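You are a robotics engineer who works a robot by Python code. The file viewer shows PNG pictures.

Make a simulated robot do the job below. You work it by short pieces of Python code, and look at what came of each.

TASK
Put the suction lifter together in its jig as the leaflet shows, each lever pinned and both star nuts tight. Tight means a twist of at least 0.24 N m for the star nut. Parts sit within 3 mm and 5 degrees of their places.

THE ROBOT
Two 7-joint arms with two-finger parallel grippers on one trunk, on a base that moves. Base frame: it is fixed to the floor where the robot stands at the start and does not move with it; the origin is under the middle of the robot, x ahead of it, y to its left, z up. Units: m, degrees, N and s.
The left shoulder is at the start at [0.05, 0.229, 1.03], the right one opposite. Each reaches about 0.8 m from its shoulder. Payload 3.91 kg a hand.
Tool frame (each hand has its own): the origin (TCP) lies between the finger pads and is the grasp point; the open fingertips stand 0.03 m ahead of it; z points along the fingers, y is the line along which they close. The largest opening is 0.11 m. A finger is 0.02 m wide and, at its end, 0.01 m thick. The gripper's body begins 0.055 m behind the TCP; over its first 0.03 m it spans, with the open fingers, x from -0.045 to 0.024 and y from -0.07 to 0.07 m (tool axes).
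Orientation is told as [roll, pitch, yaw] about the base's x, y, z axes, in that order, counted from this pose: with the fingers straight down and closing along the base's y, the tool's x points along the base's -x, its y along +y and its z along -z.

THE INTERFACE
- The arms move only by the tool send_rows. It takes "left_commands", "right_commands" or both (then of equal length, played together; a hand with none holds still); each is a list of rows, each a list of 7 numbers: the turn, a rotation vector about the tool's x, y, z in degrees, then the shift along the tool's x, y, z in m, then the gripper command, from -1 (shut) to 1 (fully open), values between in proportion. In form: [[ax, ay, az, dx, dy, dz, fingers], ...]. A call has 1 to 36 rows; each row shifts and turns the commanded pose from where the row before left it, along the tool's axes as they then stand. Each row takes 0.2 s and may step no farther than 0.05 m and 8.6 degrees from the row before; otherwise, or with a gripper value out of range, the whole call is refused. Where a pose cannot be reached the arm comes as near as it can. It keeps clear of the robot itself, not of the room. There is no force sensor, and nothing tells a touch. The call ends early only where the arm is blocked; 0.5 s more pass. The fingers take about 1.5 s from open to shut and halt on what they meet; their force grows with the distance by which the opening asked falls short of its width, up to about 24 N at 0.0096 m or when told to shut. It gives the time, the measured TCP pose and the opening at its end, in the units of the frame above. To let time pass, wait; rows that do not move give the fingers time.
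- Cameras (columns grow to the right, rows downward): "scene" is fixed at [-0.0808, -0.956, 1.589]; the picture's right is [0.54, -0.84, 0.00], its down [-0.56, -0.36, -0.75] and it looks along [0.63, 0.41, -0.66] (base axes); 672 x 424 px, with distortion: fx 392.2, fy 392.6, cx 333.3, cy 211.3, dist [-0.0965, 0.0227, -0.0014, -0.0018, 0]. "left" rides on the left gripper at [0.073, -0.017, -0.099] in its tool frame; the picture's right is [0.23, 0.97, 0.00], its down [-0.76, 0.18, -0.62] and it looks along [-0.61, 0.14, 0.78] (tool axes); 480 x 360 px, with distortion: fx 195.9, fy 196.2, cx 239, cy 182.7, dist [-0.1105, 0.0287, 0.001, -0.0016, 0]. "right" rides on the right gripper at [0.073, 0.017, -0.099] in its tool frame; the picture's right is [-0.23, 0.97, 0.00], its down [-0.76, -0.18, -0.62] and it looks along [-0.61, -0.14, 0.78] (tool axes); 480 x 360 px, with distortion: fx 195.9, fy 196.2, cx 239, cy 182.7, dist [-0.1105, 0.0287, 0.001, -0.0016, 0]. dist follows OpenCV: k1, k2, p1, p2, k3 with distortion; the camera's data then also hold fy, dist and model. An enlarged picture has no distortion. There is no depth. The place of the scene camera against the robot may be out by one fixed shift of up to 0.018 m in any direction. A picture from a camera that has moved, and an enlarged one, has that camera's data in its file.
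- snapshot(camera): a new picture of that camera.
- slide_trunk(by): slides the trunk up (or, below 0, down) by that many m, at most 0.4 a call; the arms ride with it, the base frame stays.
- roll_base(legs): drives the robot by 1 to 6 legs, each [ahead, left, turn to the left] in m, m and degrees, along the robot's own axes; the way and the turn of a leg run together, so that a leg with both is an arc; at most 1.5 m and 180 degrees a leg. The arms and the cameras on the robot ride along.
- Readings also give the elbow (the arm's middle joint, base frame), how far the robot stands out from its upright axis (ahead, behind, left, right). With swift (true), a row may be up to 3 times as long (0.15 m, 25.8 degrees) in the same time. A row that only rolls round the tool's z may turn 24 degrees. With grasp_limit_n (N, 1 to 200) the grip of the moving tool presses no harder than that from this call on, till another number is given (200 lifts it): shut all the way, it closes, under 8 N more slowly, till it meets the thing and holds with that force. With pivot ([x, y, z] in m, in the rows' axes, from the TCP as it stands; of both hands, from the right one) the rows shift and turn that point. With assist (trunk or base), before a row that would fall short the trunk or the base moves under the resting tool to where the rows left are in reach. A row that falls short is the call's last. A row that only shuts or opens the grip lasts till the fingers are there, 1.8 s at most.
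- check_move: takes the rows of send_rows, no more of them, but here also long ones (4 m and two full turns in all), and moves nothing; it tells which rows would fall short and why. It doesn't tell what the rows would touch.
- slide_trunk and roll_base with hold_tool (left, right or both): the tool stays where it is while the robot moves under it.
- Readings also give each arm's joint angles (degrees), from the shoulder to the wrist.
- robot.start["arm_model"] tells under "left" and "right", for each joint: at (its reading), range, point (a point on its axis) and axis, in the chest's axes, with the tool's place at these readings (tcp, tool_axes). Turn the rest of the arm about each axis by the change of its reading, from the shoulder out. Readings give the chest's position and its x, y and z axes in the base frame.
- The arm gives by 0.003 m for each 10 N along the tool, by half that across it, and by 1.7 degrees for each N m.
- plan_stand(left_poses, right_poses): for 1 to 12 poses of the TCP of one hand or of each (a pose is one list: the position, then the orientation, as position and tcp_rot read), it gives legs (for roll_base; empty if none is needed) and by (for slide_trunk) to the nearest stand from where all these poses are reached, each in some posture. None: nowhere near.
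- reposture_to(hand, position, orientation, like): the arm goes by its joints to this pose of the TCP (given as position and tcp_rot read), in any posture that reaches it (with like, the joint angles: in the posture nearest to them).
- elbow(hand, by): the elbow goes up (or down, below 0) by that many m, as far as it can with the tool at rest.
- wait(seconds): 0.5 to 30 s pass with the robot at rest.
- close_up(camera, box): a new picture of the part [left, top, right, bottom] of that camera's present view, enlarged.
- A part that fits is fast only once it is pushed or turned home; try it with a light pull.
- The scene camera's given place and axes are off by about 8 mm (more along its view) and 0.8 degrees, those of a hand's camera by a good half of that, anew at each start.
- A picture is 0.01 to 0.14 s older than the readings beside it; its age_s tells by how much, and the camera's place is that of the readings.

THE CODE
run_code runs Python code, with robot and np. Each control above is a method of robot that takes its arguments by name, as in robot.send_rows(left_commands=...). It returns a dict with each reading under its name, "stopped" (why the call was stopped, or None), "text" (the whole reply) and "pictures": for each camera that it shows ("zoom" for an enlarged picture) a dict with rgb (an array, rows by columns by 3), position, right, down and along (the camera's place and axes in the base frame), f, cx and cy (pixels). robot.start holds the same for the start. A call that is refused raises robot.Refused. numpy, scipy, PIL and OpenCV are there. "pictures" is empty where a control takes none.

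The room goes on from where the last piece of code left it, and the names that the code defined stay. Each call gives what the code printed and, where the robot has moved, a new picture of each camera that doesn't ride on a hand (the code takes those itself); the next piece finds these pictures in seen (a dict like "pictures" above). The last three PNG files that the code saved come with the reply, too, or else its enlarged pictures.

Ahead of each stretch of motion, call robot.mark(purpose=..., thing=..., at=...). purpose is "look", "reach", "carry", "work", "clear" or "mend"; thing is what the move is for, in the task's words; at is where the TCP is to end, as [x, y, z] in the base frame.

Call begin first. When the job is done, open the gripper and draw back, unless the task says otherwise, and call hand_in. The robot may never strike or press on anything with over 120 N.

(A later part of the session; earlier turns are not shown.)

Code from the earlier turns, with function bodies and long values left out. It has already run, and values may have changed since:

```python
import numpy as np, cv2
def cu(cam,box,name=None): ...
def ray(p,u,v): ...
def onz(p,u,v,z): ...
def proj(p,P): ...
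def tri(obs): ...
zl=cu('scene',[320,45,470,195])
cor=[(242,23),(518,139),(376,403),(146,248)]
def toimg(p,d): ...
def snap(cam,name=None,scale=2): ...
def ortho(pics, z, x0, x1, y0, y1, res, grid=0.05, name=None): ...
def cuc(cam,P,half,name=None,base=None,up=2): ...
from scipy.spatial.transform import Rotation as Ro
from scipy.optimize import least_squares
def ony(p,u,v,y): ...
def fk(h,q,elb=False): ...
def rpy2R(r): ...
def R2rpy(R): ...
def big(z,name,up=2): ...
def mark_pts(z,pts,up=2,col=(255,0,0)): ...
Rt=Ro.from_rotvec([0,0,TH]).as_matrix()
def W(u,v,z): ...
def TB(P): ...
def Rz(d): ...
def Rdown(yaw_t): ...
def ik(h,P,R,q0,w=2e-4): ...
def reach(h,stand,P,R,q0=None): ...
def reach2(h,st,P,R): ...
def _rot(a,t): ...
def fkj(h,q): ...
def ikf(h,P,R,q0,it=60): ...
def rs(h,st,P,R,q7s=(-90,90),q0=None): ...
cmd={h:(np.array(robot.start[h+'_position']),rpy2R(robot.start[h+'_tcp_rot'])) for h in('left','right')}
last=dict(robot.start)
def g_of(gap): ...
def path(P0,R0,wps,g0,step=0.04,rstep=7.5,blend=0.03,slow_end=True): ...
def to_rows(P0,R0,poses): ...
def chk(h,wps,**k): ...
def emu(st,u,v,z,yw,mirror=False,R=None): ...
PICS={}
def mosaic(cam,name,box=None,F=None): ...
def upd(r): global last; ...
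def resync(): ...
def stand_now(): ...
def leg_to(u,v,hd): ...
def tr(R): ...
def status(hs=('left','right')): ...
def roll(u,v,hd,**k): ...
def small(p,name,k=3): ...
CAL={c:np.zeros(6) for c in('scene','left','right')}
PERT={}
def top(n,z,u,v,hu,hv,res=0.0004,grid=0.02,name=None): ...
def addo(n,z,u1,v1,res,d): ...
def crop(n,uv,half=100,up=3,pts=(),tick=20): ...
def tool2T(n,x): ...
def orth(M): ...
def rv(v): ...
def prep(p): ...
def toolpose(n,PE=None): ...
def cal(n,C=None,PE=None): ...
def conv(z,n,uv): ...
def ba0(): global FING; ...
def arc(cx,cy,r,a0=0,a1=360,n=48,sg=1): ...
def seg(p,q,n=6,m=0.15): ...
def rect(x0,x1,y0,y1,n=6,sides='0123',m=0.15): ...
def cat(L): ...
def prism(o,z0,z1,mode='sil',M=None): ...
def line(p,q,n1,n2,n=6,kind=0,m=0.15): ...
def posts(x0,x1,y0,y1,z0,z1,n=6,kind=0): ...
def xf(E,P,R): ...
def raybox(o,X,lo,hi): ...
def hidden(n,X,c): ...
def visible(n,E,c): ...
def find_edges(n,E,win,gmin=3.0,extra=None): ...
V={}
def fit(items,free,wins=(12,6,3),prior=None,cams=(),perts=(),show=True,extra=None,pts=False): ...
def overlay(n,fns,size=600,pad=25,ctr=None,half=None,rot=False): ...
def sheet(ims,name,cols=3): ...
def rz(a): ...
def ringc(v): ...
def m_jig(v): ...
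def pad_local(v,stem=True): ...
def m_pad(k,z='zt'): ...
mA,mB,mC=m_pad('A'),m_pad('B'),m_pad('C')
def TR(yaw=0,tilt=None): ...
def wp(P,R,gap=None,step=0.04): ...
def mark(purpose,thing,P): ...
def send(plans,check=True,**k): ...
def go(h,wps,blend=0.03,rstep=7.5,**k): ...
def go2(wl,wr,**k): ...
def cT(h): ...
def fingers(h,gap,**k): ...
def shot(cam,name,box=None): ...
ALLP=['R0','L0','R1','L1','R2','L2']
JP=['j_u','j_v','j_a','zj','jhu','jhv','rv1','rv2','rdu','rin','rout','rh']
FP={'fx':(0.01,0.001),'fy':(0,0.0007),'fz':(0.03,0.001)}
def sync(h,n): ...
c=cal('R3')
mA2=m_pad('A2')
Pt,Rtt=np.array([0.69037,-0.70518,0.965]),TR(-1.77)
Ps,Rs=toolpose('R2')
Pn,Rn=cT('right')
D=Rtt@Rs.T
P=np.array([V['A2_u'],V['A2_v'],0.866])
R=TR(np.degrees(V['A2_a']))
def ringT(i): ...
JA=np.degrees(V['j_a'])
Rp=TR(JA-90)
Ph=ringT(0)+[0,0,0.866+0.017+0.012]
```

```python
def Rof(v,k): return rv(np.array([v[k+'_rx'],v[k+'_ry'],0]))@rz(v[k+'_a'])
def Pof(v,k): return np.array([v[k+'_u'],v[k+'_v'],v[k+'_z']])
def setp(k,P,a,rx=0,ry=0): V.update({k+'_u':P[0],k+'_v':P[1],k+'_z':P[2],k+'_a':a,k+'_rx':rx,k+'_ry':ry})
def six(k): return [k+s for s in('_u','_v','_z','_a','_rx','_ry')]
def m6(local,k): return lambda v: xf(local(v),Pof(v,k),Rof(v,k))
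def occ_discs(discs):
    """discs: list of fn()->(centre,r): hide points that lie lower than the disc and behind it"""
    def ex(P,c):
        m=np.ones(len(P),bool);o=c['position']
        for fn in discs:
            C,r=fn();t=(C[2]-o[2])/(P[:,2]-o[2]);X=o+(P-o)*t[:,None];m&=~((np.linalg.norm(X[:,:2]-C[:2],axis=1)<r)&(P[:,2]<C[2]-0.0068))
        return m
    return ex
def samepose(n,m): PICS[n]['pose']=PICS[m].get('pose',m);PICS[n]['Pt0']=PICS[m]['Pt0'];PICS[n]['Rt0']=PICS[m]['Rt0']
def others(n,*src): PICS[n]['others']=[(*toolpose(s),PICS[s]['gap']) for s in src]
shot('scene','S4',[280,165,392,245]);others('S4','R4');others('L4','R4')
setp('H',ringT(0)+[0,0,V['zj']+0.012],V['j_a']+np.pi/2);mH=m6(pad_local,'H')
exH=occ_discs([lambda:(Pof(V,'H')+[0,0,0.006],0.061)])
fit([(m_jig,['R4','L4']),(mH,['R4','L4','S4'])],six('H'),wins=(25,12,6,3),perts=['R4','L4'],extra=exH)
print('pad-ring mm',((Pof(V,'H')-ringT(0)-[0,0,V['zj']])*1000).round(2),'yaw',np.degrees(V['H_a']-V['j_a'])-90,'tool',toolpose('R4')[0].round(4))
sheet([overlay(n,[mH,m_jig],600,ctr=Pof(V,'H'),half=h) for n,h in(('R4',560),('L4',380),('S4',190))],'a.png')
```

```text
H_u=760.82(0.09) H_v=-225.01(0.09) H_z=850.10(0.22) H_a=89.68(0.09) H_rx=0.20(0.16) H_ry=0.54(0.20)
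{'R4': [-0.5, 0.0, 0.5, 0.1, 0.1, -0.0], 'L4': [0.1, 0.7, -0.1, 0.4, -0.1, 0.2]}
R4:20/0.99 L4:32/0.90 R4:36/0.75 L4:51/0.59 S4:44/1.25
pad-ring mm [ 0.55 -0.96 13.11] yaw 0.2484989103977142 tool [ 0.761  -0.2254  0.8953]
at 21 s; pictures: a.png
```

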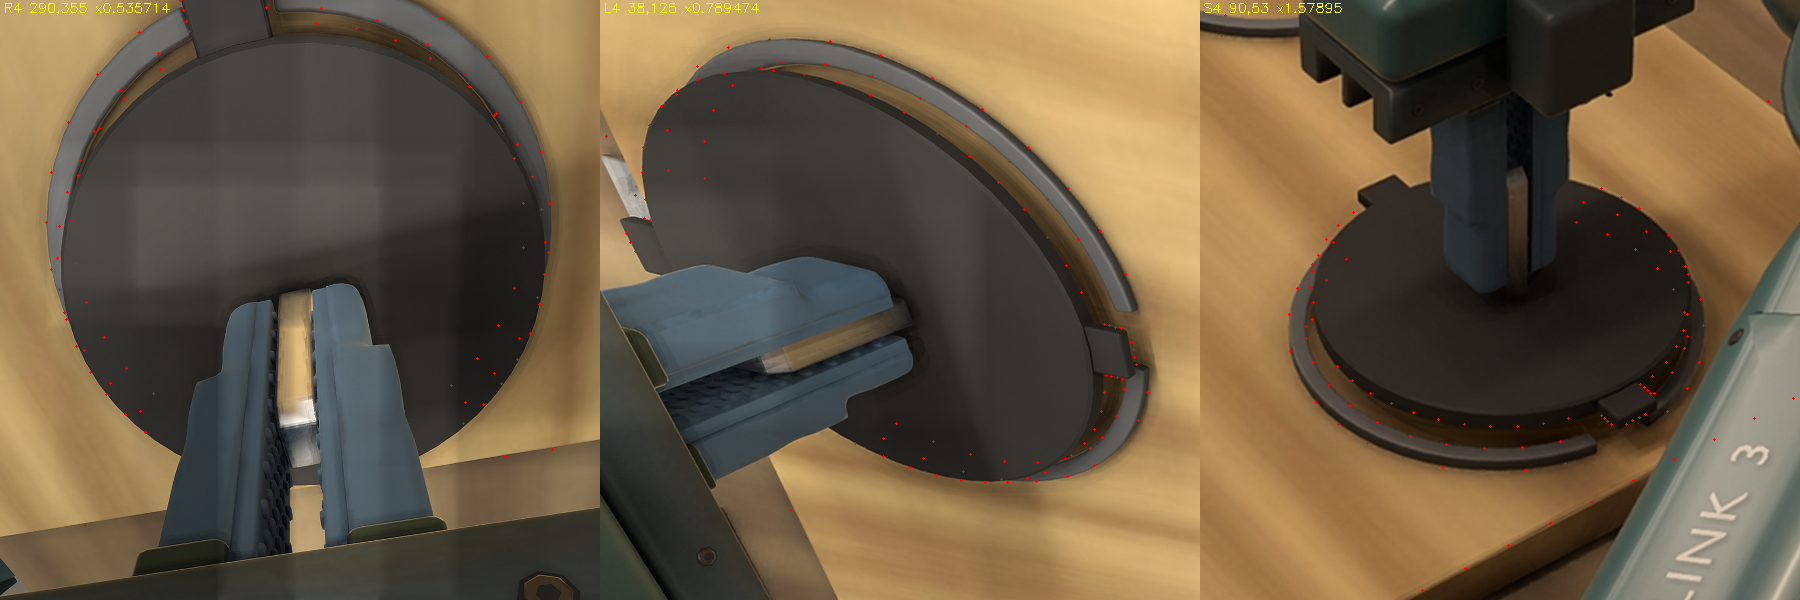

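```python
def crop(n,uv,half=100,up=3,pts=(),tick=20):
    p=PICS[n];x0,y0=int(round(uv[0]))-half,int(round(uv[1]))-half
    M=np.array([[up,0,-x0*up],[0,up,-y0*up]],float);src=p['rgb'] if up>=0.8 else cv2.GaussianBlur(p['rgb'],(0,0),0.4/up)
    im=cv2.warpAffine(src,M,(int(2*half*up),int(2*half*up)),flags=cv2.INTER_CUBIC)
    for q in pts: cv2.circle(im,(int(round((q[0]-x0)*up*16)),int(round((q[1]-y0)*up*16))),22,(0,255,0),-1,cv2.LINE_AA,4)
    cv2.putText(im,'%s %d,%d x%.4g'%(n,x0,y0,up),(3,12),0,0.45,(255,255,0),1)
    return im
def only(ns,ex): return lambda P,c: ex(P,c) if c['name'] in ns else np.ones(len(P),bool)
ALLP+=['R3','R4','L4']
G_ITEMS=[(m_jig,['S0','L1','R0','L0','L2','R4','L4','S4']),(mA,['S0','L1','R0','R1','R2']),(mA2,['S2','R3']),(mB,['S0']),(mC,['S0']),(mH,['R4','L4','S4'])]
G_FREE=JP+['A_u','A_v','A_a','A2_u','A2_v','A2_a','zt','pr','pth','tw','tl','tth','B_u','B_v','B_a','C_u','C_v','C_a','fx','fy','fz']+six('H')
fit(G_ITEMS,G_FREE,wins=(5,3),prior=FP,cams=list(CAL),perts=ALLP,pts=True,extra=only(['R4','L4','S4'],exH))
print('pad-ring mm',((Pof(V,'H')-ringT(0)-[0,0,V['zj']])*1000).round(2),'yaw',np.degrees(V['H_a']-V['j_a'])-90,'tool',toolpose('R4')[0].round(4))
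P,R=toolpose('R4');print('in hand',R.T@(Pof(V,'H')-P),Ro.from_matrix(R.T@Rof(V,'H')).as_euler('xyz',degrees=True))
sheet([overlay(n,[mH,m_jig],800,ctr=Pof(V,'H')+[0,0.015,0],half=h) for n,h in(('R4',560),('L4',400))],'a.png',2)
```

```text
j_u=761.67(0.31) j_v=-109.48(0.27) j_a=-0.57(0.04) zj=836.26(1.04) jhu=144.90(0.13) jhv=194.78(0.17) rv1=-114.66(0.16) rv2=110.50(0.15) rdu=67.12(0.07) rin=60.09(0.07) rout=65.00(0.07) rh=4.96(0.14) A_u=691.16(0.33) A_v=-705.25(0.29) A_a=-1.91(0.07) A2_u=657.08(0.33) A2_v=-663.08(0.28) A2_a=0.09(0.09) zt=819.44(1.06) pr=58.95(0.07) pth=6.03(0.20) tw=7.49(0.05) tl=68.99(0.10) tth=4.50(0.20) B_u=1082.14(0.65) B_v=-699.27(0.43) B_a=3.68(0.24) C_u=1146.97(0.69) C_v=-483.86(0.46) C_a=91.96(0.28) fx=9.65(0.06) fy=0.33(0.16) fz=29.55(0.94) H_u=761.17(0.30) H_v=-225.61(0.25) H_z=849.13(1.04) H_a=89.75(0.10) H_rx=0.24(0.16) H_ry=0.47(0.20)
scene [-11.08   5.77  -4.44] [0.458 0.717 0.265] sd [0.72 0.67 1.2 ]
left [ 0.27 -5.22  1.1 ] [-0.418  0.056  0.056] sd [0.26 0.15 1.  ]
right [-5.44 -3.07  5.5 ] [-0.217 -0.452  0.064] sd [0.26 0.17 1.  ]
{'R0': [0.1, -0.4, 0.3, 0.3, 0.3, -1.1], 'L0': [-0.2, -0.2, -0.1, 0.0, 0.2, -0.4], 'R1': [0.2, -0.2, -0.2, -0.2, -0.2, 0.6], 'L1': [0.2, 0.3, -0.2, 0.1, -0.5, 0.0], 'R2': [-0.2, -0.0, 0.3, -0.0, 0.0, -0.1], 'L2': [-0.1, 0.0, -0.5, -0.4, 0.2, 0.2], 'R3': [0.4, 0.1, 0.1, 0.0, -0.0, -0.0], 'R4': [-0.2, -0.3, 0.5, -0.0, 0.1, -0.1], 'L4': [0.1, 0.6, -0.1, 0.4, -0.0, 0.2]}
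S0:224/0.39 L1:205/0.42 R0:32/0.64 L0:37/0.38 L2:201/0.43 R4:20/2.00 L4:32/1.02 S4:74/0.58 S0:63/0.22 L1:39/0.22 R0:63/0.52 R1:64/0.25 R2:64/0.22 S2:54/0.15 R3:37/0.11 S0:61/0.15 S0:63/0.19 R4:36/0.76 L4:51/0.35 S4:46/0.49
pad-ring mm [ 0.64 -1.48 12.87] yaw 0.3155189613992917 tool [ 0.7613 -0.2256  0.8953]
in hand [-2.26595152e-05 -8.74924426e-06  4.61740436e-02] [-1.79725808e+02  1.70306985e-01 -2.95537559e-01]
at 21 s; pictures: a.png
```

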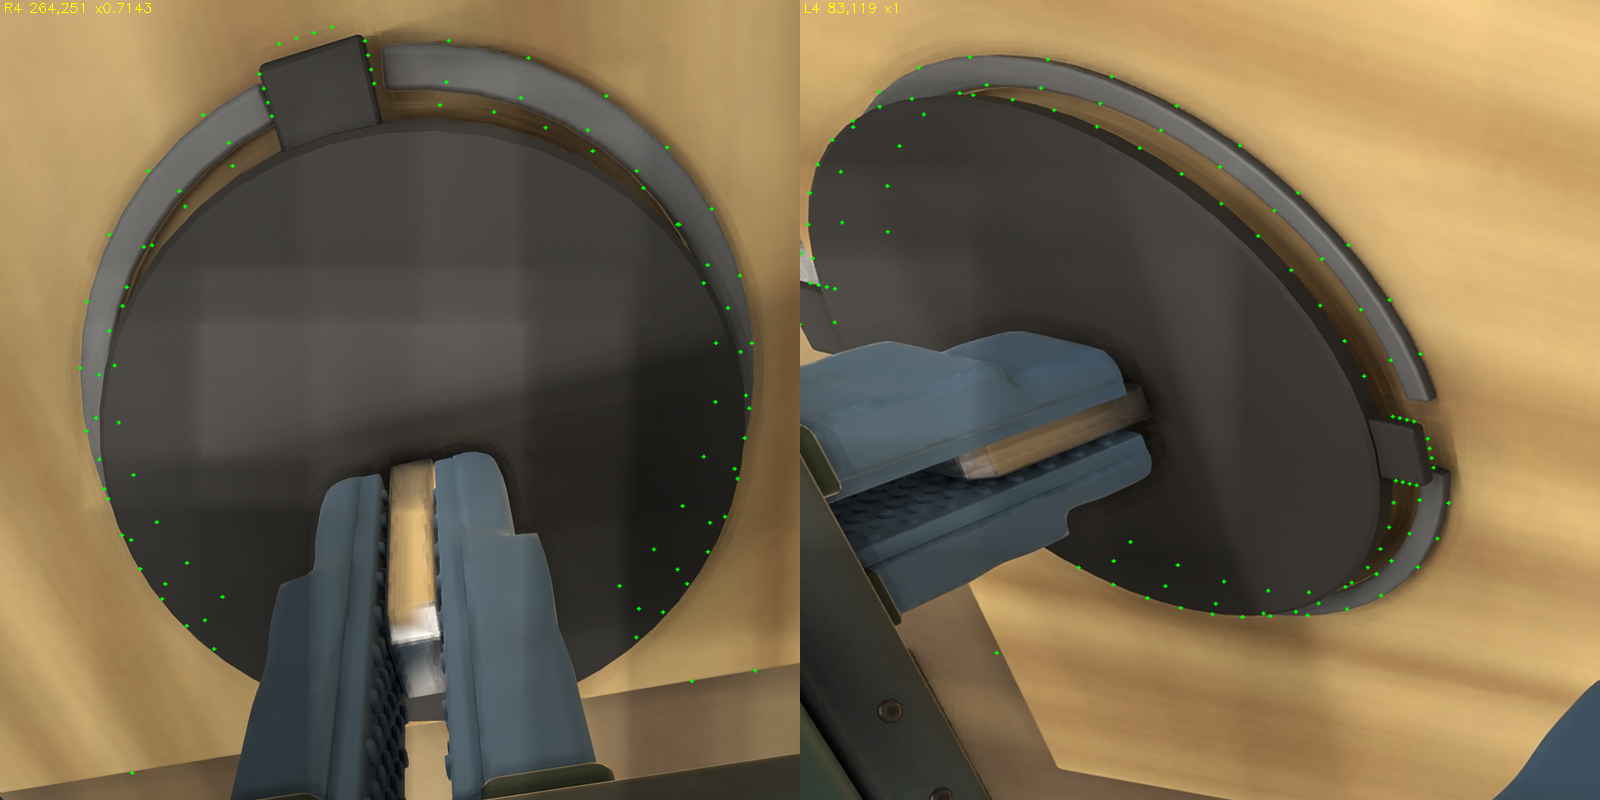

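```python
import copy
def score(items,extra=None,win=1.5):
    s=0
    for fn,ps in items:
        E=fn(V)
        for n in ps:
            idx,e,nr=find_edges(n,E,2.5,extra=extra)
            if len(idx): d=((proj(cal(n),E[0][idx])-e)*nr).sum(1);s+=np.exp(-0.5*(d/0.8)**2).sum()
    return s
def multifit(items,free,sig,N=10,wins=(10,5,3),perts=(),extra=None,prior=None,seed=0,psig=0.0007):
    rng=np.random.default_rng(seed);V0=dict(V);P0=copy.deepcopy(PERT);best=None;sc=[]
    for i in range(N):
        V.update(V0);PERT.clear();PERT.update(copy.deepcopy(P0))
        if i:
            for k in free:
                if k in sig:V[k]+=rng.normal()*sig[k]
            for n in perts: PERT[n]=np.r_[rng.normal(size=3)*psig,0,0,0]
        try: fit(items,free,wins=wins,perts=perts,extra=extra,show=False,prior=prior)
        except Exception as e: continue
        s=score(items,extra);sc.append(round(s))
        if best is None or s>best[0]:best=(s,dict(V),copy.deepcopy(PERT))
    V.update(best[1]);PERT.clear();PERT.update(best[2]);print('scores',sc)
    fit(items,free,wins=(3,),perts=perts,extra=extra,prior=prior)
def sig6(k,t=0.0015,r=0.01): return dict(zip(six(k),[t,t,t,r,r,r]))
multifit([(m_jig,['R4','L4'])],[],{},N=8,perts=['R4','L4'],extra=exH,psig=0.001)
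V['H_v']-=0.0015
multifit([(mH,['R4','L4','S4'])],six('H'),sig6('H',r=0.02),N=16)
print('pad-ring mm',((Pof(V,'H')-ringT(0)-[0,0,V['zj']])*1000).round(2),'yaw',np.degrees(V['H_a']-V['j_a'])-90,'tool',toolpose('R4')[0].round(4))
sheet([overlay(n,[mH,m_jig],800,ctr=Pof(V,'H')+[0,0.015,0],half=h) for n,h in(('R4',560),('L4',400))],'a.png',2)
```

```text
scores [29, 29, 29, 26, 30, 29, 29, 29]

{'R4': [-0.1, 0.2, 0.4, -0.0, -0.0, -0.1], 'L4': [0.1, 0.3, -0.2, 0.2, -0.1, 0.1]}
R4:20/0.49 L4:32/0.71
scores [93, 93, 53, 32, 87, 95, 91, 92, 50, 52, 91, 51, 54, 39, 54, 46]
H_u=761.14(0.05) H_v=-226.69(0.04) H_z=848.91(0.10) H_a=89.66(0.07) H_rx=0.09(0.17) H_ry=0.45(0.15)
R4:43/0.26 L4:53/0.94 S4:48/0.45
pad-ring mm [ 0.6  -2.56 12.65] yaw 0.22628003745050762 tool [ 0.7615 -0.2252  0.8952]
at 21 s; pictures: a.png
```

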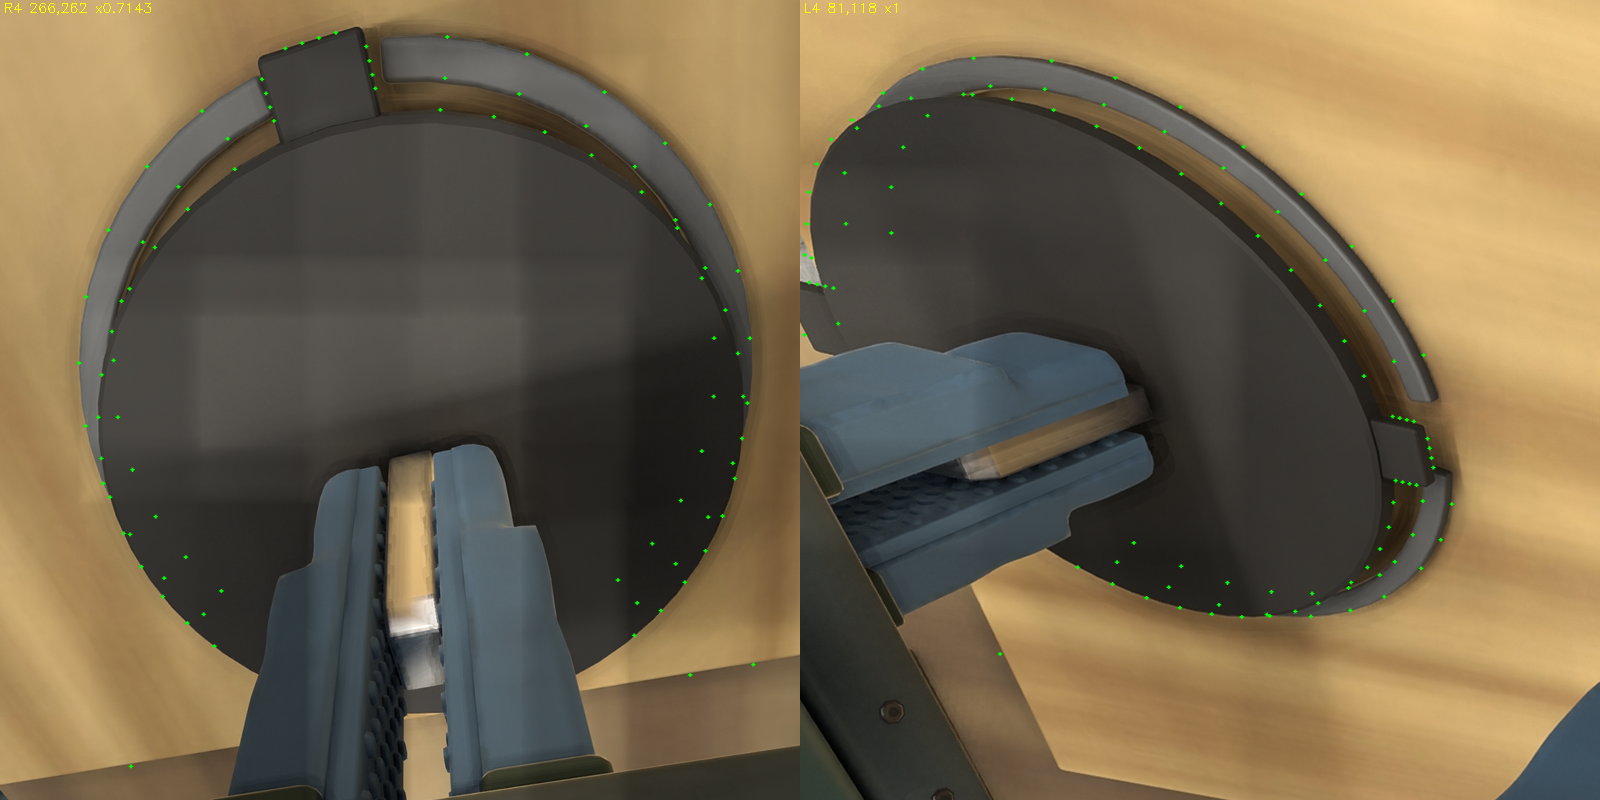

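```python
def rel(h,d,rot=None,gap=None,step=0.01,base=None):
    P,R=cT(h) if base is None else base
    return wp(P+np.array(d),R if rot is None else Ro.from_rotvec(rot,degrees=True).as_matrix()@R,gap,step)
def seat(h,err,rot,first=0.003,press=0.0005,step=0.004):
    e=np.array(err);return go(h,[rel(h,[-e[0],-e[1],-first],rot,None,0.002),rel(h,[-e[0],-e[1],-e[2]-press],rot,None,step)],blend=0.001)
err=Pof(V,'H')-ringT(0)-[0,0,V['zj']]
seat('right',err,[0,0,-0.2])
shot('right','R5',[130,10,350,200]);shot('left','L5',[0,30,140,170]);samepose('L5','L4')
setp('H',ringT(0)+[0,0,V['zj']],V['j_a']+np.pi/2);others('L5','R5')
multifit([(mH,['R5','L5'])],six('H'),sig6('H',0.001),N=6)
print('pad-ring mm',((Pof(V,'H')-ringT(0)-[0,0,V['zj']])*1000).round(2))
sheet([overlay(n,[],800,ctr=Pof(V,'H')+[0,0.015,0],half=h) if 0 else crop(n,proj(cal(n),Pof(V,'H')+[0,0.015,0]),h,400/h) for n,h in(('R5',560),('L5',400))],'a.png',2)
```

```text
right T [ 0.7602 -0.2216  0.8838] [  0.   0. -91.] gap 0.0079 | read-cmd mm [ 0.5 -0.2  1.9] [ 0.    0.   -0.24] q [109.1, -19.1, -106.3, 64.7, -63.5, 78.5, -10.4]
t 22.7 stand (np.float64(0.3612), np.float64(-0.4026), np.float64(0.4), 0.0065) stopped None
scores [50, 50, 37, 35, 48, 46]
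H_u=760.62(0.07) H_v=-223.61(0.07) H_z=838.29(0.12) H_a=89.28(0.10) H_rx=1.74(0.19) H_ry=1.12(0.17)
R5:42/0.62 L5:49/0.74
pad-ring mm [0.09 0.52 2.03]
at 23 s; pictures: scene, a.png
```

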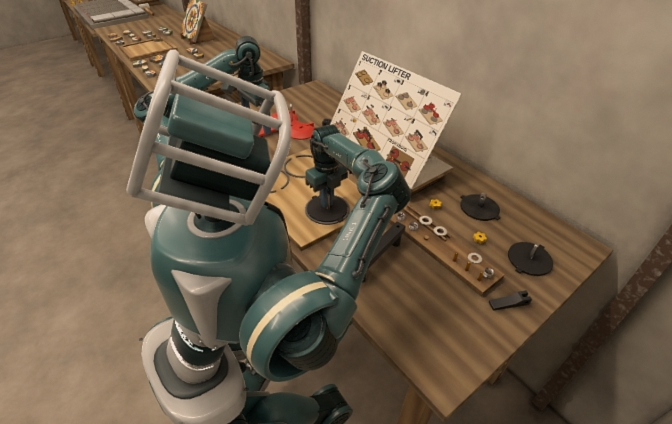

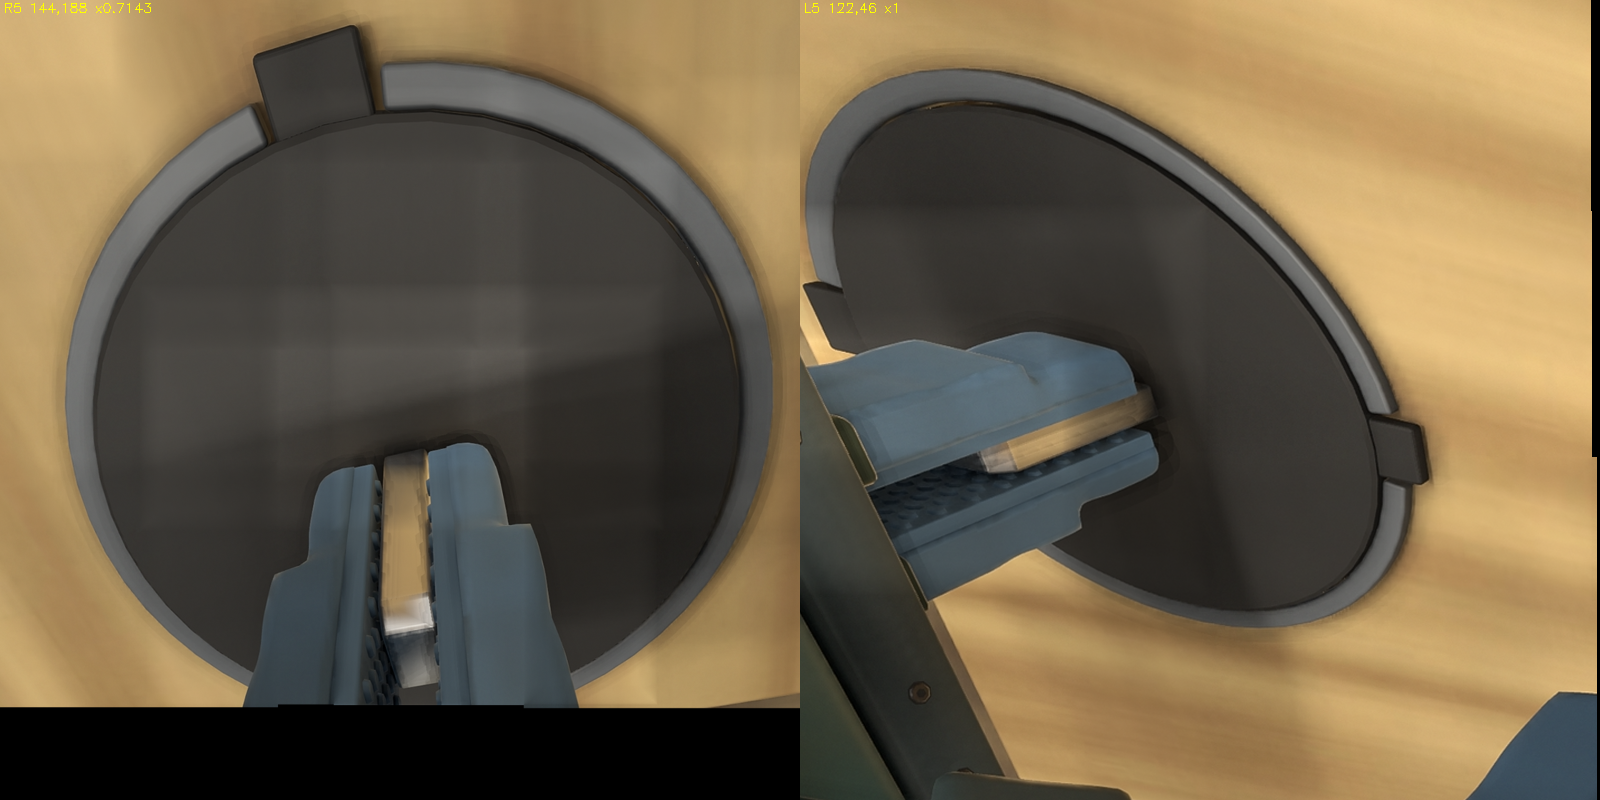

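```python
shot('scene','S5',[280,170,392,240]);others('S5','R5')
def m_ringtop(v):
    L=[]
    for x,y in ringc(v):
        for a0 in(-78,102): L+=[prism(arc(x,y,v['rout'],a0,a0+156,30),v['zj'],v['zj']+v['rh'])]
    return xf(cat(L+[prism(rect(-v['jhu'],v['jhu'],-v['jhv'],v['jhv'],14),None,v['zj'],'all')]),[v['j_u'],v['j_v'],0],rz(v['j_a']))
multifit([(m_ringtop,['R5','L5'])],[],{},N=6,perts=['R5','L4'],extra=exH,psig=0.001)
def pad_top(v):
    L=[prism(arc(0,0,v['pr'],a0,a0+156,24),None,v['pth']) for a0 in(12,192)]
    L+=[prism(rect(0.0655,v['tl'],-v['tw'],v['tw'],4,'012',0.25),0,v['tth']),prism(rect(-v['tl'],-0.0655,-v['tw'],v['tw'],4,'023',0.25),0,v['tth'])]
    return cat(L)
mHt=m6(pad_top,'H')
multifit([(mHt,['R5','L5','S5'])],six('H'),sig6('H',0.001,0.015),N=10,wins=(6,3))
print('pad-ring mm',((Pof(V,'H')-ringT(0)-[0,0,V['zj']])*1000).round(2),toolpose('R5')[0])
sheet([overlay('S5',[mHt],900,ctr=Pof(V,'H'),half=170),overlay('L5',[mHt],900,ctr=Pof(V,'H')+[0,0.05,0],half=200)],'a.png',2)
```

```text
scores [78, 78, 76, 62, 77, 78]

{'R5': [0.6, 0.1, -0.1, 0.1, -0.1, 0.0], 'L4': [-0.3, 0.3, 0.1, -0.1, 0.0, -0.1]}
R5:48/0.43 L5:53/0.51
scores [72, 72, 51, 59, 67, 65, 57, 58, 51, 48]
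H_u=760.36(0.06) H_v=-223.60(0.05) H_z=837.40(0.11) H_a=89.25(0.07) H_rx=0.24(0.16) H_ry=0.20(0.19)
R5:43/0.39 L5:36/0.71 S5:29/0.47
pad-ring mm [-0.18  0.54  1.14] [ 0.76035886 -0.22203459  0.8831399 ]
at 23 s; pictures: a.png
```

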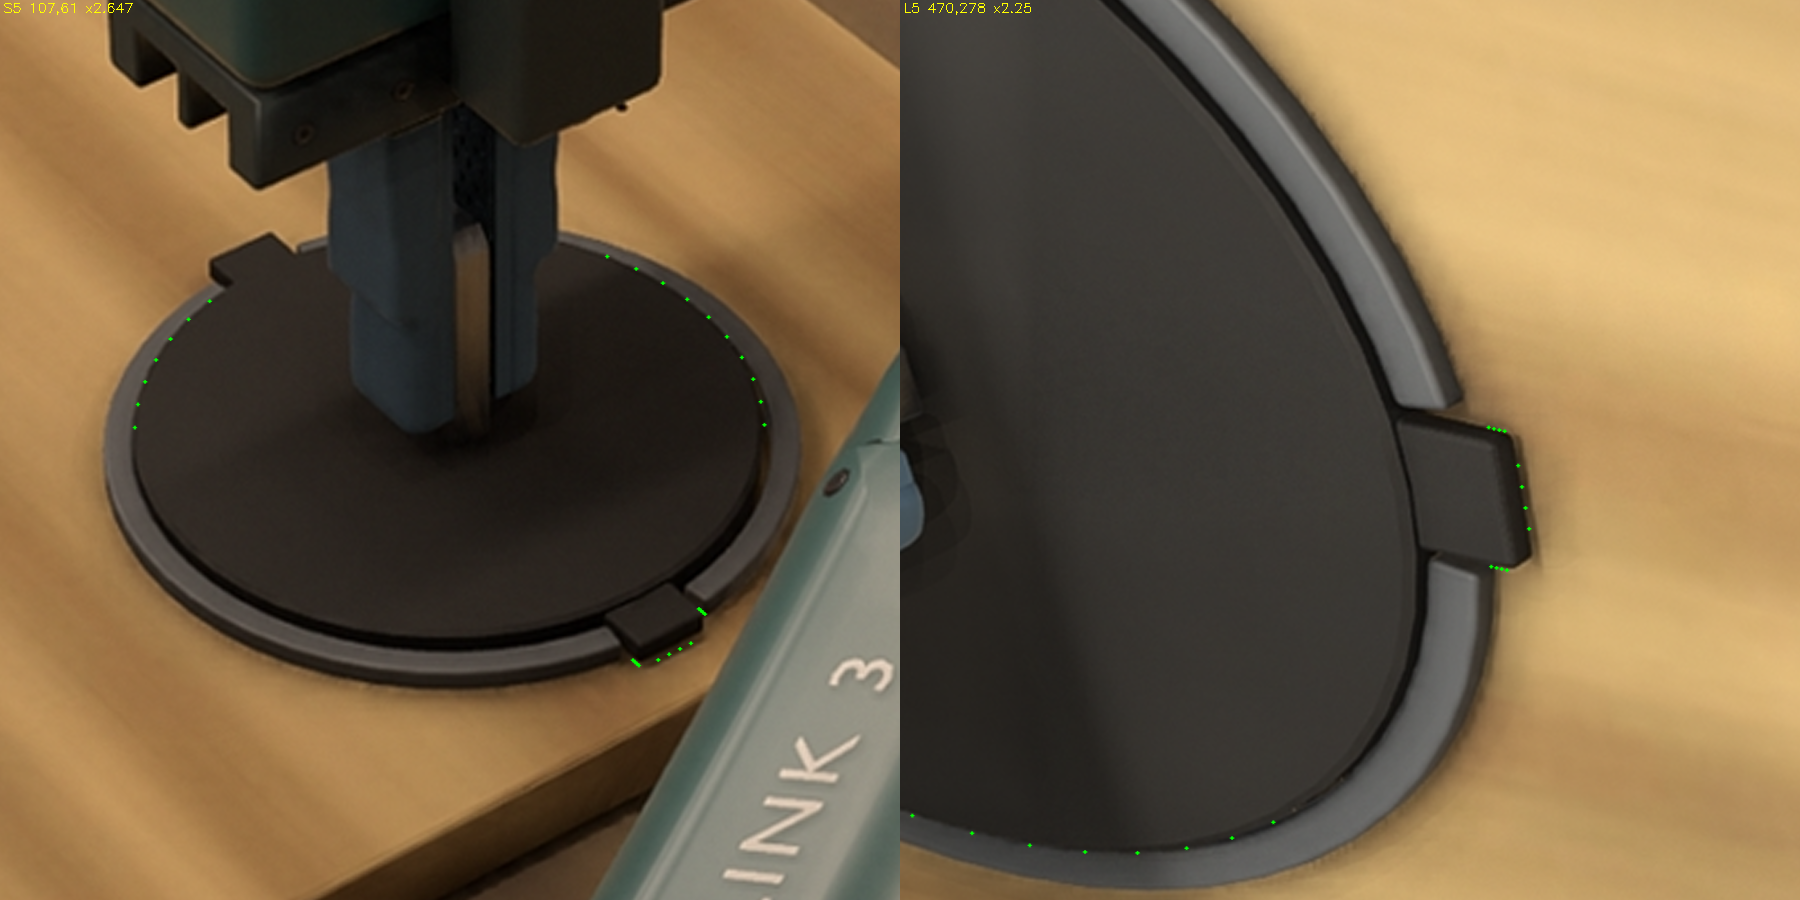

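```python
go('right',[rel('right',[0,0,-0.001])])
mark('clear','first suction pad',ringT(0)+[0.02,-0.02,0.99])
fingers('right',0.035)
go('right',[rel('right',[0,0,0.06],step=0.03),wp(ringT(0)+[0.02,-0.03,0.99],TR(-95),0.045)])
def emu2(st,P,R):
    s0=stand_now();Rb=Rz(s0[2]-st[2]);return (Rt@(Rb@(np.array(P)-[st[0],st[1],st[3]])+[s0[0],s0[1],0]),Rt@Rb@R)
def chks(h,st,seq): 
    t=chk(h,[emu2(st,s[:3],TR(s[3]) if np.isscalar(s[3]) else s[3]) for s in seq]);return t[:170]
seq=[(0.95,-0.45,0.98,-130),(1.082,-0.699,0.93,-176),(1.082,-0.699,0.866,-176),(1.05,-0.66,0.95,-170),(0.85,-0.3,0.98,-120),(0.695,0.002,0.95,-90),(0.695,0.002,0.883,-90),(0.72,-0.05,0.97,-90),(0.9,-0.42,0.98,-90),(1.147,-0.484,0.93,-88),(1.147,-0.484,0.866,-88),(1.1,-0.47,0.95,-88),(0.88,-0.4,0.98,-90),(0.83,0,0.96,-90),(0.83,0,0.883,-90)]
for st in [(0.44,-0.23,15,0),(0.46,-0.23,12,0),(0.47,-0.22,10,0),(0.48,-0.2,8,0),(0.45,-0.24,18,0)]: print(st,chks('right',st,seq))
```

```text
right T [ 0.7602 -0.2215  0.8838] [  0.   0. -91.] gap 0.0079 | read-cmd mm [ 0.5 -0.1  2.9] [ 0.    0.   -0.24] q [109.2, -19.2, -106.3, 64.7, -63.5, 78.5, -10.4]
t 23.0 stand (np.float64(0.3612), np.float64(-0.4026), np.float64(0.4), 0.0064) stopped None
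right T [ 0.7604 -0.2216  0.8806] [  0.   0. -91.] gap 0.0347 | read-cmd mm [ 0.7 -0.1 -0.3] [ 0.    0.   -0.24] q [108.8, -19.2, -106.6, 64.9, -63.7, 78.1, -10.3]
t 23.8 stand (np.float64(0.3612), np.float64(-0.4026), np.float64(0.4), 0.0063) stopped None
right T [ 0.7811 -0.2555  0.99  ] [  0.1   0.2 -95.1] gap 0.0448 | read-cmd mm [ 0.5 -1.4  0. ] [ 0.19 -0.12 -0.1 ] q [117.9, -13.2, -99.4, 62.1, -58.8, 89.3, -11.9]
t 25.1 stand (np.float64(0.3612), np.float64(-0.4026), np.float64(0.4), 0.0063) stopped None
(0.44, -0.23, 15, 0) every row is in reach
(0.46, -0.23, 12, 0) every row is in reach
(0.47, -0.22, 10, 0) every row is in reach
(0.48, -0.2, 8, 0) every row is in reach
(0.45, -0.24, 18, 0) every row is in reach
at 25 s; pictures: scene
```

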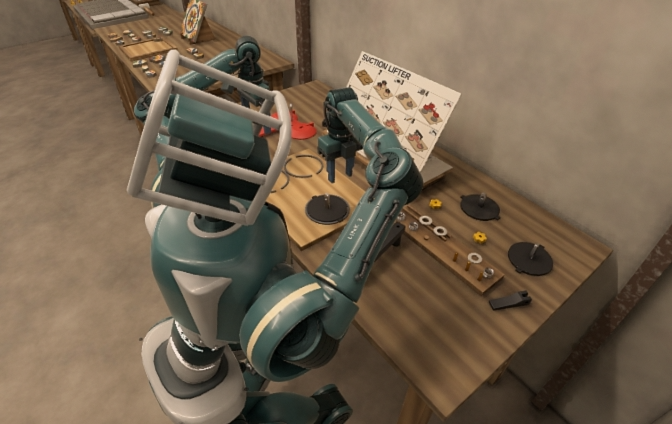

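```python
shot('scene','S6',[280,170,392,240]);shot('left','L6',[0,30,140,170]);samepose('L6','L4');shot('right','R6',[110,0,400,200])
multifit([(m_ringtop,['R6'])],[],{},N=4,perts=['R6'],psig=0.001)
multifit([(mHt,['R6','L6','S6'])],six('H'),sig6('H',0.001,0.015),N=10,wins=(6,3))
print('pad-ring mm',((Pof(V,'H')-ringT(0)-[0,0,V['zj']])*1000).round(2))
sheet([overlay('S6',[mHt],600,ctr=Pof(V,'H'),half=170),overlay('L6',[mHt],600,ctr=Pof(V,'H'),half=400),overlay('R6',[mHt],600,ctr=Pof(V,'H'),half=380)],'a.png',3)
```

```text
scores [46, 46, 46, 46]

{'R6': [-0.0, 0.2, -0.4, 0.1, -0.1, 0.0]}
R6:76/0.46
scores [119, 119, 94, 95, 98, 99, 95, 95, 100, 80]
H_u=760.19(0.05) H_v=-223.51(0.06) H_z=837.25(0.10) H_a=89.20(0.06) H_rx=0.33(0.12) H_ry=0.15(0.21)
R6:72/0.40 L6:51/0.50 S6:49/0.51
pad-ring mm [-0.35  0.62  0.98]
at 25 s; pictures: a.png
```

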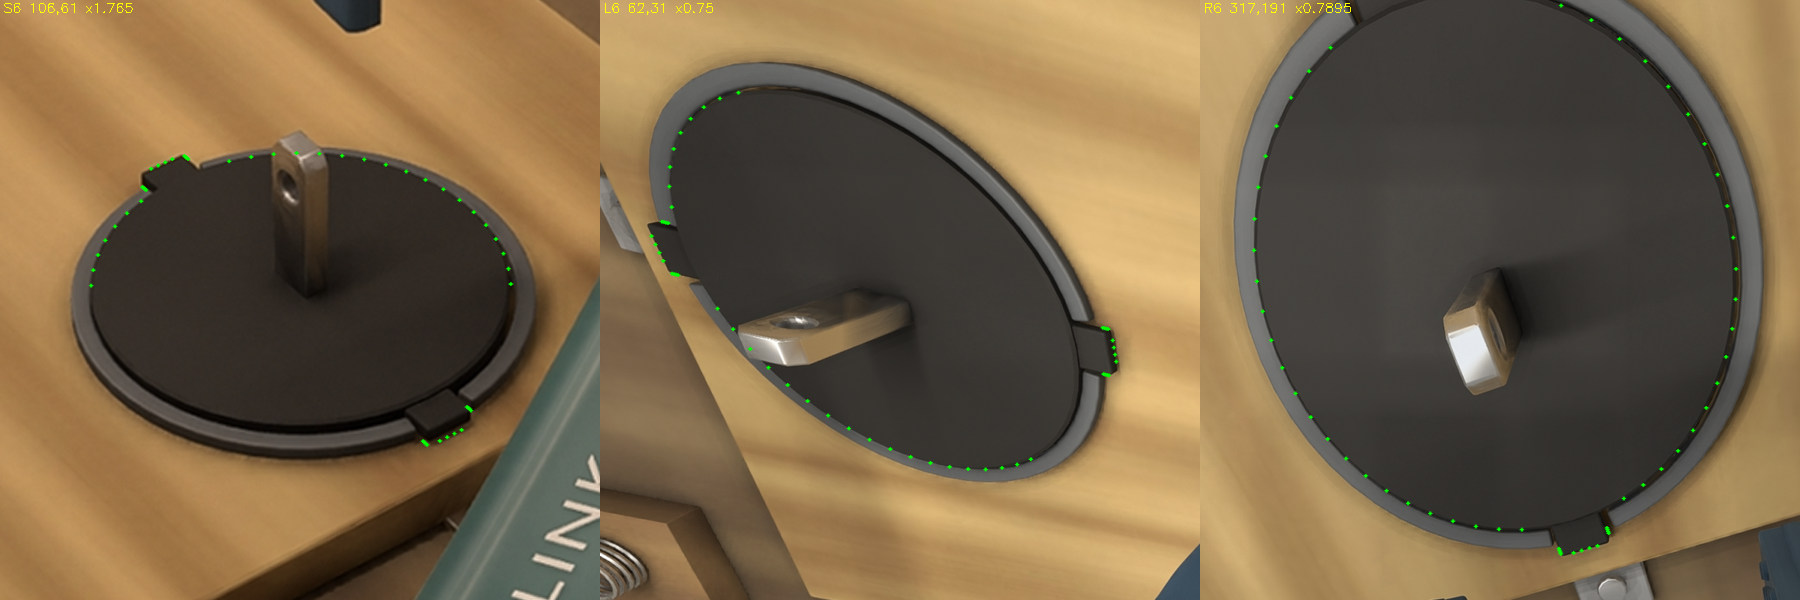

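```python
setp('P0',Pof(V,'H'),V['H_a'])
def roll(u,v,hd,**k):
    b0=(np.array(last['chest position']),np.array(last['chest axes']));old={h:(np.array(last[h+'_position']),rpy2R(last[h+'_tcp_rot'])) for h in cmd}
    r=robot.roll_base(legs=[leg_to(u,v,hd)],**k);upd(r)
    new={h:(np.array(last[h+'_position']),rpy2R(last[h+'_tcp_rot'])) for h in cmd}
    a=np.mean([Ro.from_matrix(new[h][1]@old[h][1].T).as_rotvec()[2] for h in cmd]);D=rz(a)
    t=np.mean([new[h][0]-D@old[h][0] for h in cmd]+[np.array(last['chest position'])-D@b0[0]],0);t[2]=0
    for h in cmd: cmd[h]=(D@cmd[h][0]+t,D@cmd[h][1])
    status();return r
P=np.array([V['B_u'],V['B_v'],0.925]);R=TR(np.degrees(V['B_a'])-180)
mark('reach','second suction pad',P)
roll(0.45,-0.23,14)
```

```text
left T [0.675  0.2828 1.0475] [-0.1 -0.1 13.8] gap 0.11 | read-cmd mm [ 0.5 -0.9  0.4] [-0.09  0.04 -0.03] q [162.0, 78.6, -132.4, 102.7, -71.4, 115.1, -156.7]
right T [0.8234 0.013  0.9895] [  0.2   0.1 -81.4] gap 0.0448 | read-cmd mm [ 1.4 -1.3 -0.5] [ 0.13 -0.18 -0.05] q [117.8, -13.4, -99.5, 61.9, -58.8, 89.4, -12.0]
t 27.3 stand (np.float64(0.452), np.float64(-0.2252), np.float64(14.0), 0.0064) stopped None
at 27 s; pictures: scene
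```

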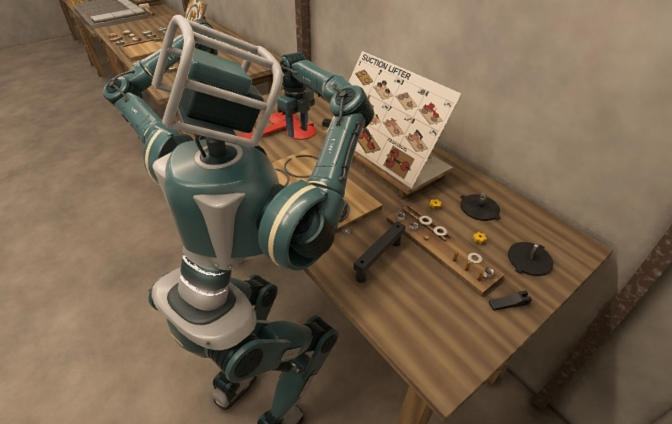

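```python
shot('right','R7');shot('left','L7')
cS=cal('S0')
cs_=[conv(zl,'S0',c) for c in cor]  # TL,TR,BR,BL
def fl(x):
    u,v,z,w,h,t=x;a=V['j_a'];ev=rz(a)@[0,1,0];eu=rz(a)@[np.sin(t),0,np.cos(t)];B=np.array([u,v,z])
    C=[B+w*ev+h*eu,B+h*eu,B,B+w*ev];return C
s=least_squares(lambda x:np.r_[np.concatenate([proj(cS,C)-c for C,c in zip(fl(x),cs_)]),(x[2]-0.87)*2000],[1.0,-0.28,0.87,0.4,0.3,0.4]);print(np.round(fl(s.x),3),s.x.round(3),s.fun.round(1))
small(PICS['R7'],'a.png');small(PICS['L7'],'b.png')
```

```text
[[ 1.148  0.09   1.132]
 [ 1.144 -0.331  1.132]
 [ 0.996 -0.33   0.87 ]
 [ 1.     0.092  0.87 ]] [ 0.996 -0.33   0.87   0.422  0.301  0.516] [ 1.3 -2.4 -1.1  1.9 -0.5  1.3  0.7 -1.5  0. ]
at 27 s; pictures: a.png, b.png
```

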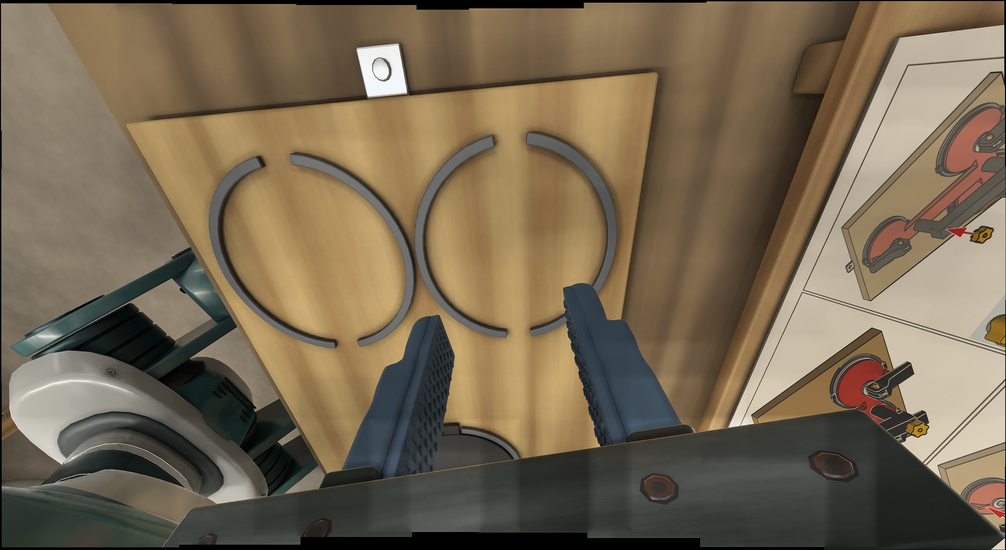

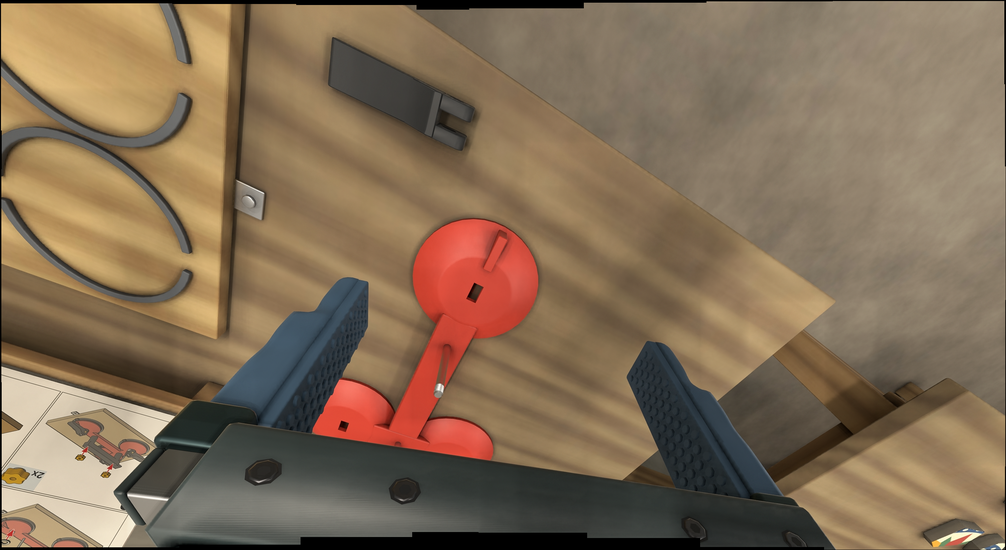

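```python
P=np.array([V['B_u'],V['B_v'],0.865]);R=TR(np.degrees(V['B_a'])-180)
mark('reach','second suction pad',P)
go('right',[wp([0.88,-0.38,0.98],TR(-125),0.04,0.045),wp(P+[0,0,0.075],R,None,0.04),wp(P,R,0.035,0.018)],blend=0.04)
p=snap('right','a.png')
```

```text
right T [ 1.0824 -0.6994  0.8633] [-3.000e-01 -1.000e-01 -1.764e+02] gap 0.0356 | read-cmd mm [ 0.2 -0.1 -1.7] [ 0.29  0.12 -0.08] q [104.9, 57.0, -120.0, 37.3, -71.0, 86.1, -12.1]
t 32.2 stand (np.float64(0.4521), np.float64(-0.2248), np.float64(14.0), -0.0002) stopped None
at 32 s; pictures: scene, a.png
```

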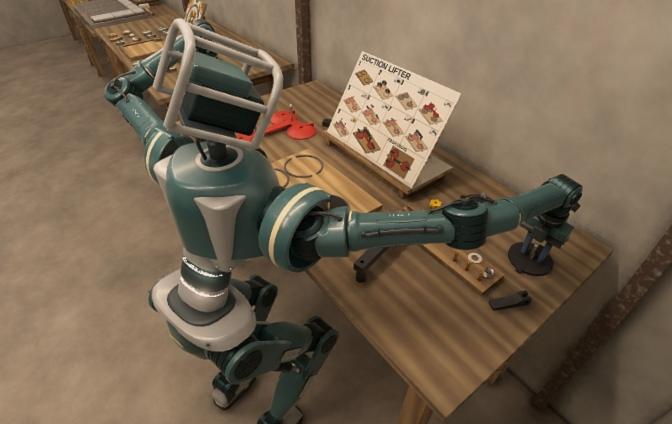

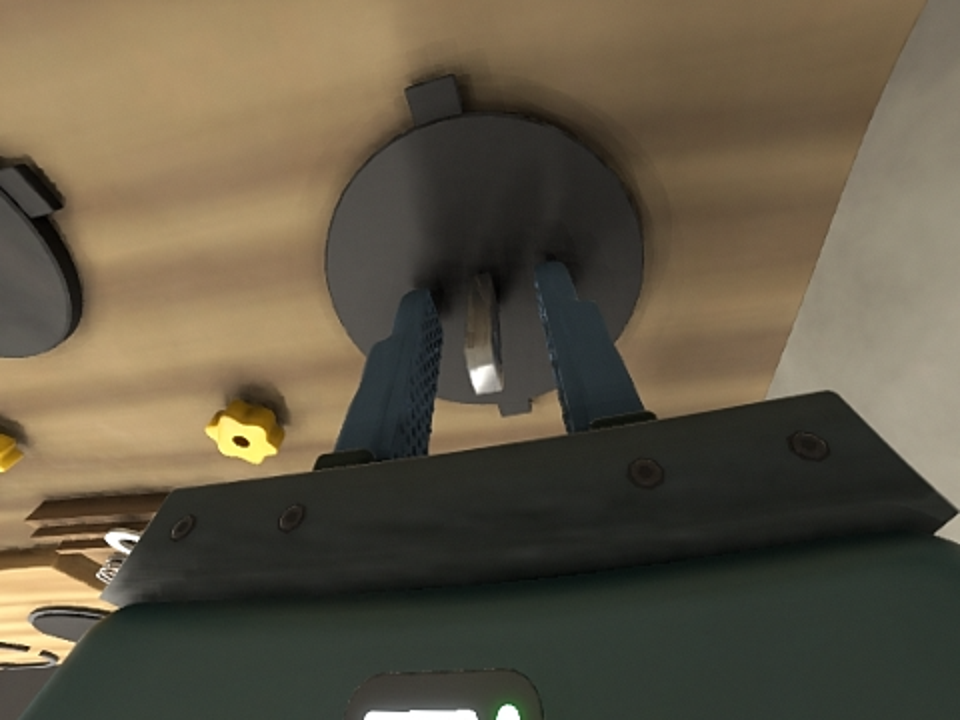

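```python
shot('right','R8',[60,10,350,250])
fingers('right',0)
assert 0.004<last['right_finger_gap']<0.011
zg=last['right_position'][2]
JA=np.degrees(V['j_a']);Rp=TR(JA-90);Ph=ringT(2)+[0,0,zg+0.018+0.012]
mark('carry','second suction pad',Ph-[0,0,0.012])
P0,R0_=cT('right')
go('right',[wp(P0+[-0.015,0.01,0.09],TR(-172),None,0.03),wp([0.87,-0.40,0.975],TR(-125),None,0.045),wp(Ph+[0,0,0.065],Rp),wp(Ph,Rp,None,0.02)],blend=0.04)
shot('right','R9',[100,0,380,230]);shot('left','L9',[0,60,170,220]);samepose('L9','L7');shot('scene','S9',[250,130,362,200])
others('S9','R9');others('L9','R9')
def measure_pad(i,rn,on,z0):
    P,R=toolpose(rn);setp('H',P+R@[0,0,z0],V['j_a']+np.pi/2)
    multifit([(m_ringtop,[rn]+[o for o in on if o[0]=='L'])],[],{},N=6,perts=[rn]+[PICS[o].get('pose',o) for o in on if o[0]=='L'],extra=exH,psig=0.001)
    P,R=toolpose(rn);setp('H',P+R@[0,0,z0],V['j_a']+np.pi/2)
    multifit([(mH,[rn]+on)],six('H'),sig6('H',0.0012,0.008),N=12,prior={'H_rx':(0,0.01),'H_ry':(0,0.01)})
    e=Pof(V,'H')-ringT(i)-[0,0,V['zj']+0.001];ya=np.degrees(V['H_a']-V['j_a'])-90
    print('pad-ring mm',(e*1000).round(2),'yaw',ya,'in hand',(R.T@(Pof(V,'H')-P)*1000).round(2));return e,ya
err,ya=measure_pad(2,'R9',['L9','S9'],zg-V['zt'])
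sheet([overlay(n,[mH,m_ringtop],600,ctr=Pof(V,'H')+[0,0.012,0],half=h) for n,h in(('R9',580),('L9',330),('S9',170))],'a.png')
```

```text
right T [ 1.0824 -0.6992  0.8636] [  -0.2    0.  -176.4] gap 0.0081 | read-cmd mm [ 0.3  0.1 -1.4] [ 0.2   0.01 -0.08] q [104.9, 57.0, -120.0, 37.4, -71.1, 86.0, -12.0]
t 33.2 stand (np.float64(0.4521), np.float64(-0.2248), np.float64(14.0), -0.0003) stopped None
right T [0.8322 0.0014 0.8919] [  0.    0.1 -90.5] gap 0.0081 | read-cmd mm [ 2.3  1.1 -1.7] [ 0.1  -0.    0.07] q [110.6, -10.6, -106.4, 70.5, -63.7, 78.9, -0.2]
t 38.8 stand (np.float64(0.4521), np.float64(-0.2248), np.float64(14.0), 0.0001) stopped None
scores [75, 75, 63, 49, 75, 61]

{'R9': [0.7, 0.1, -0.1, -0.1, -0.1, 0.1], 'L7': [0.2, 0.2, -0.0, 0.1, -0.2, 0.0]}
R9:66/0.52 L9:47/0.53
scores [102, 102, 59, 97, 103, 79, 95, 97, 87, 63, 97, 102]
H_u=832.87(0.06) H_v=1.67(0.05) H_z=847.99(0.09) H_a=89.64(0.08) H_rx=0.13(0.13) H_ry=0.13(0.13)
R9:43/0.47 L9:39/0.34 S9:54/0.38
pad-ring mm [ 2.99  1.33 10.73] yaw 0.20235778195831244 in hand [ 0.05 -0.1  43.46]
at 39 s; pictures: scene, a.png
```

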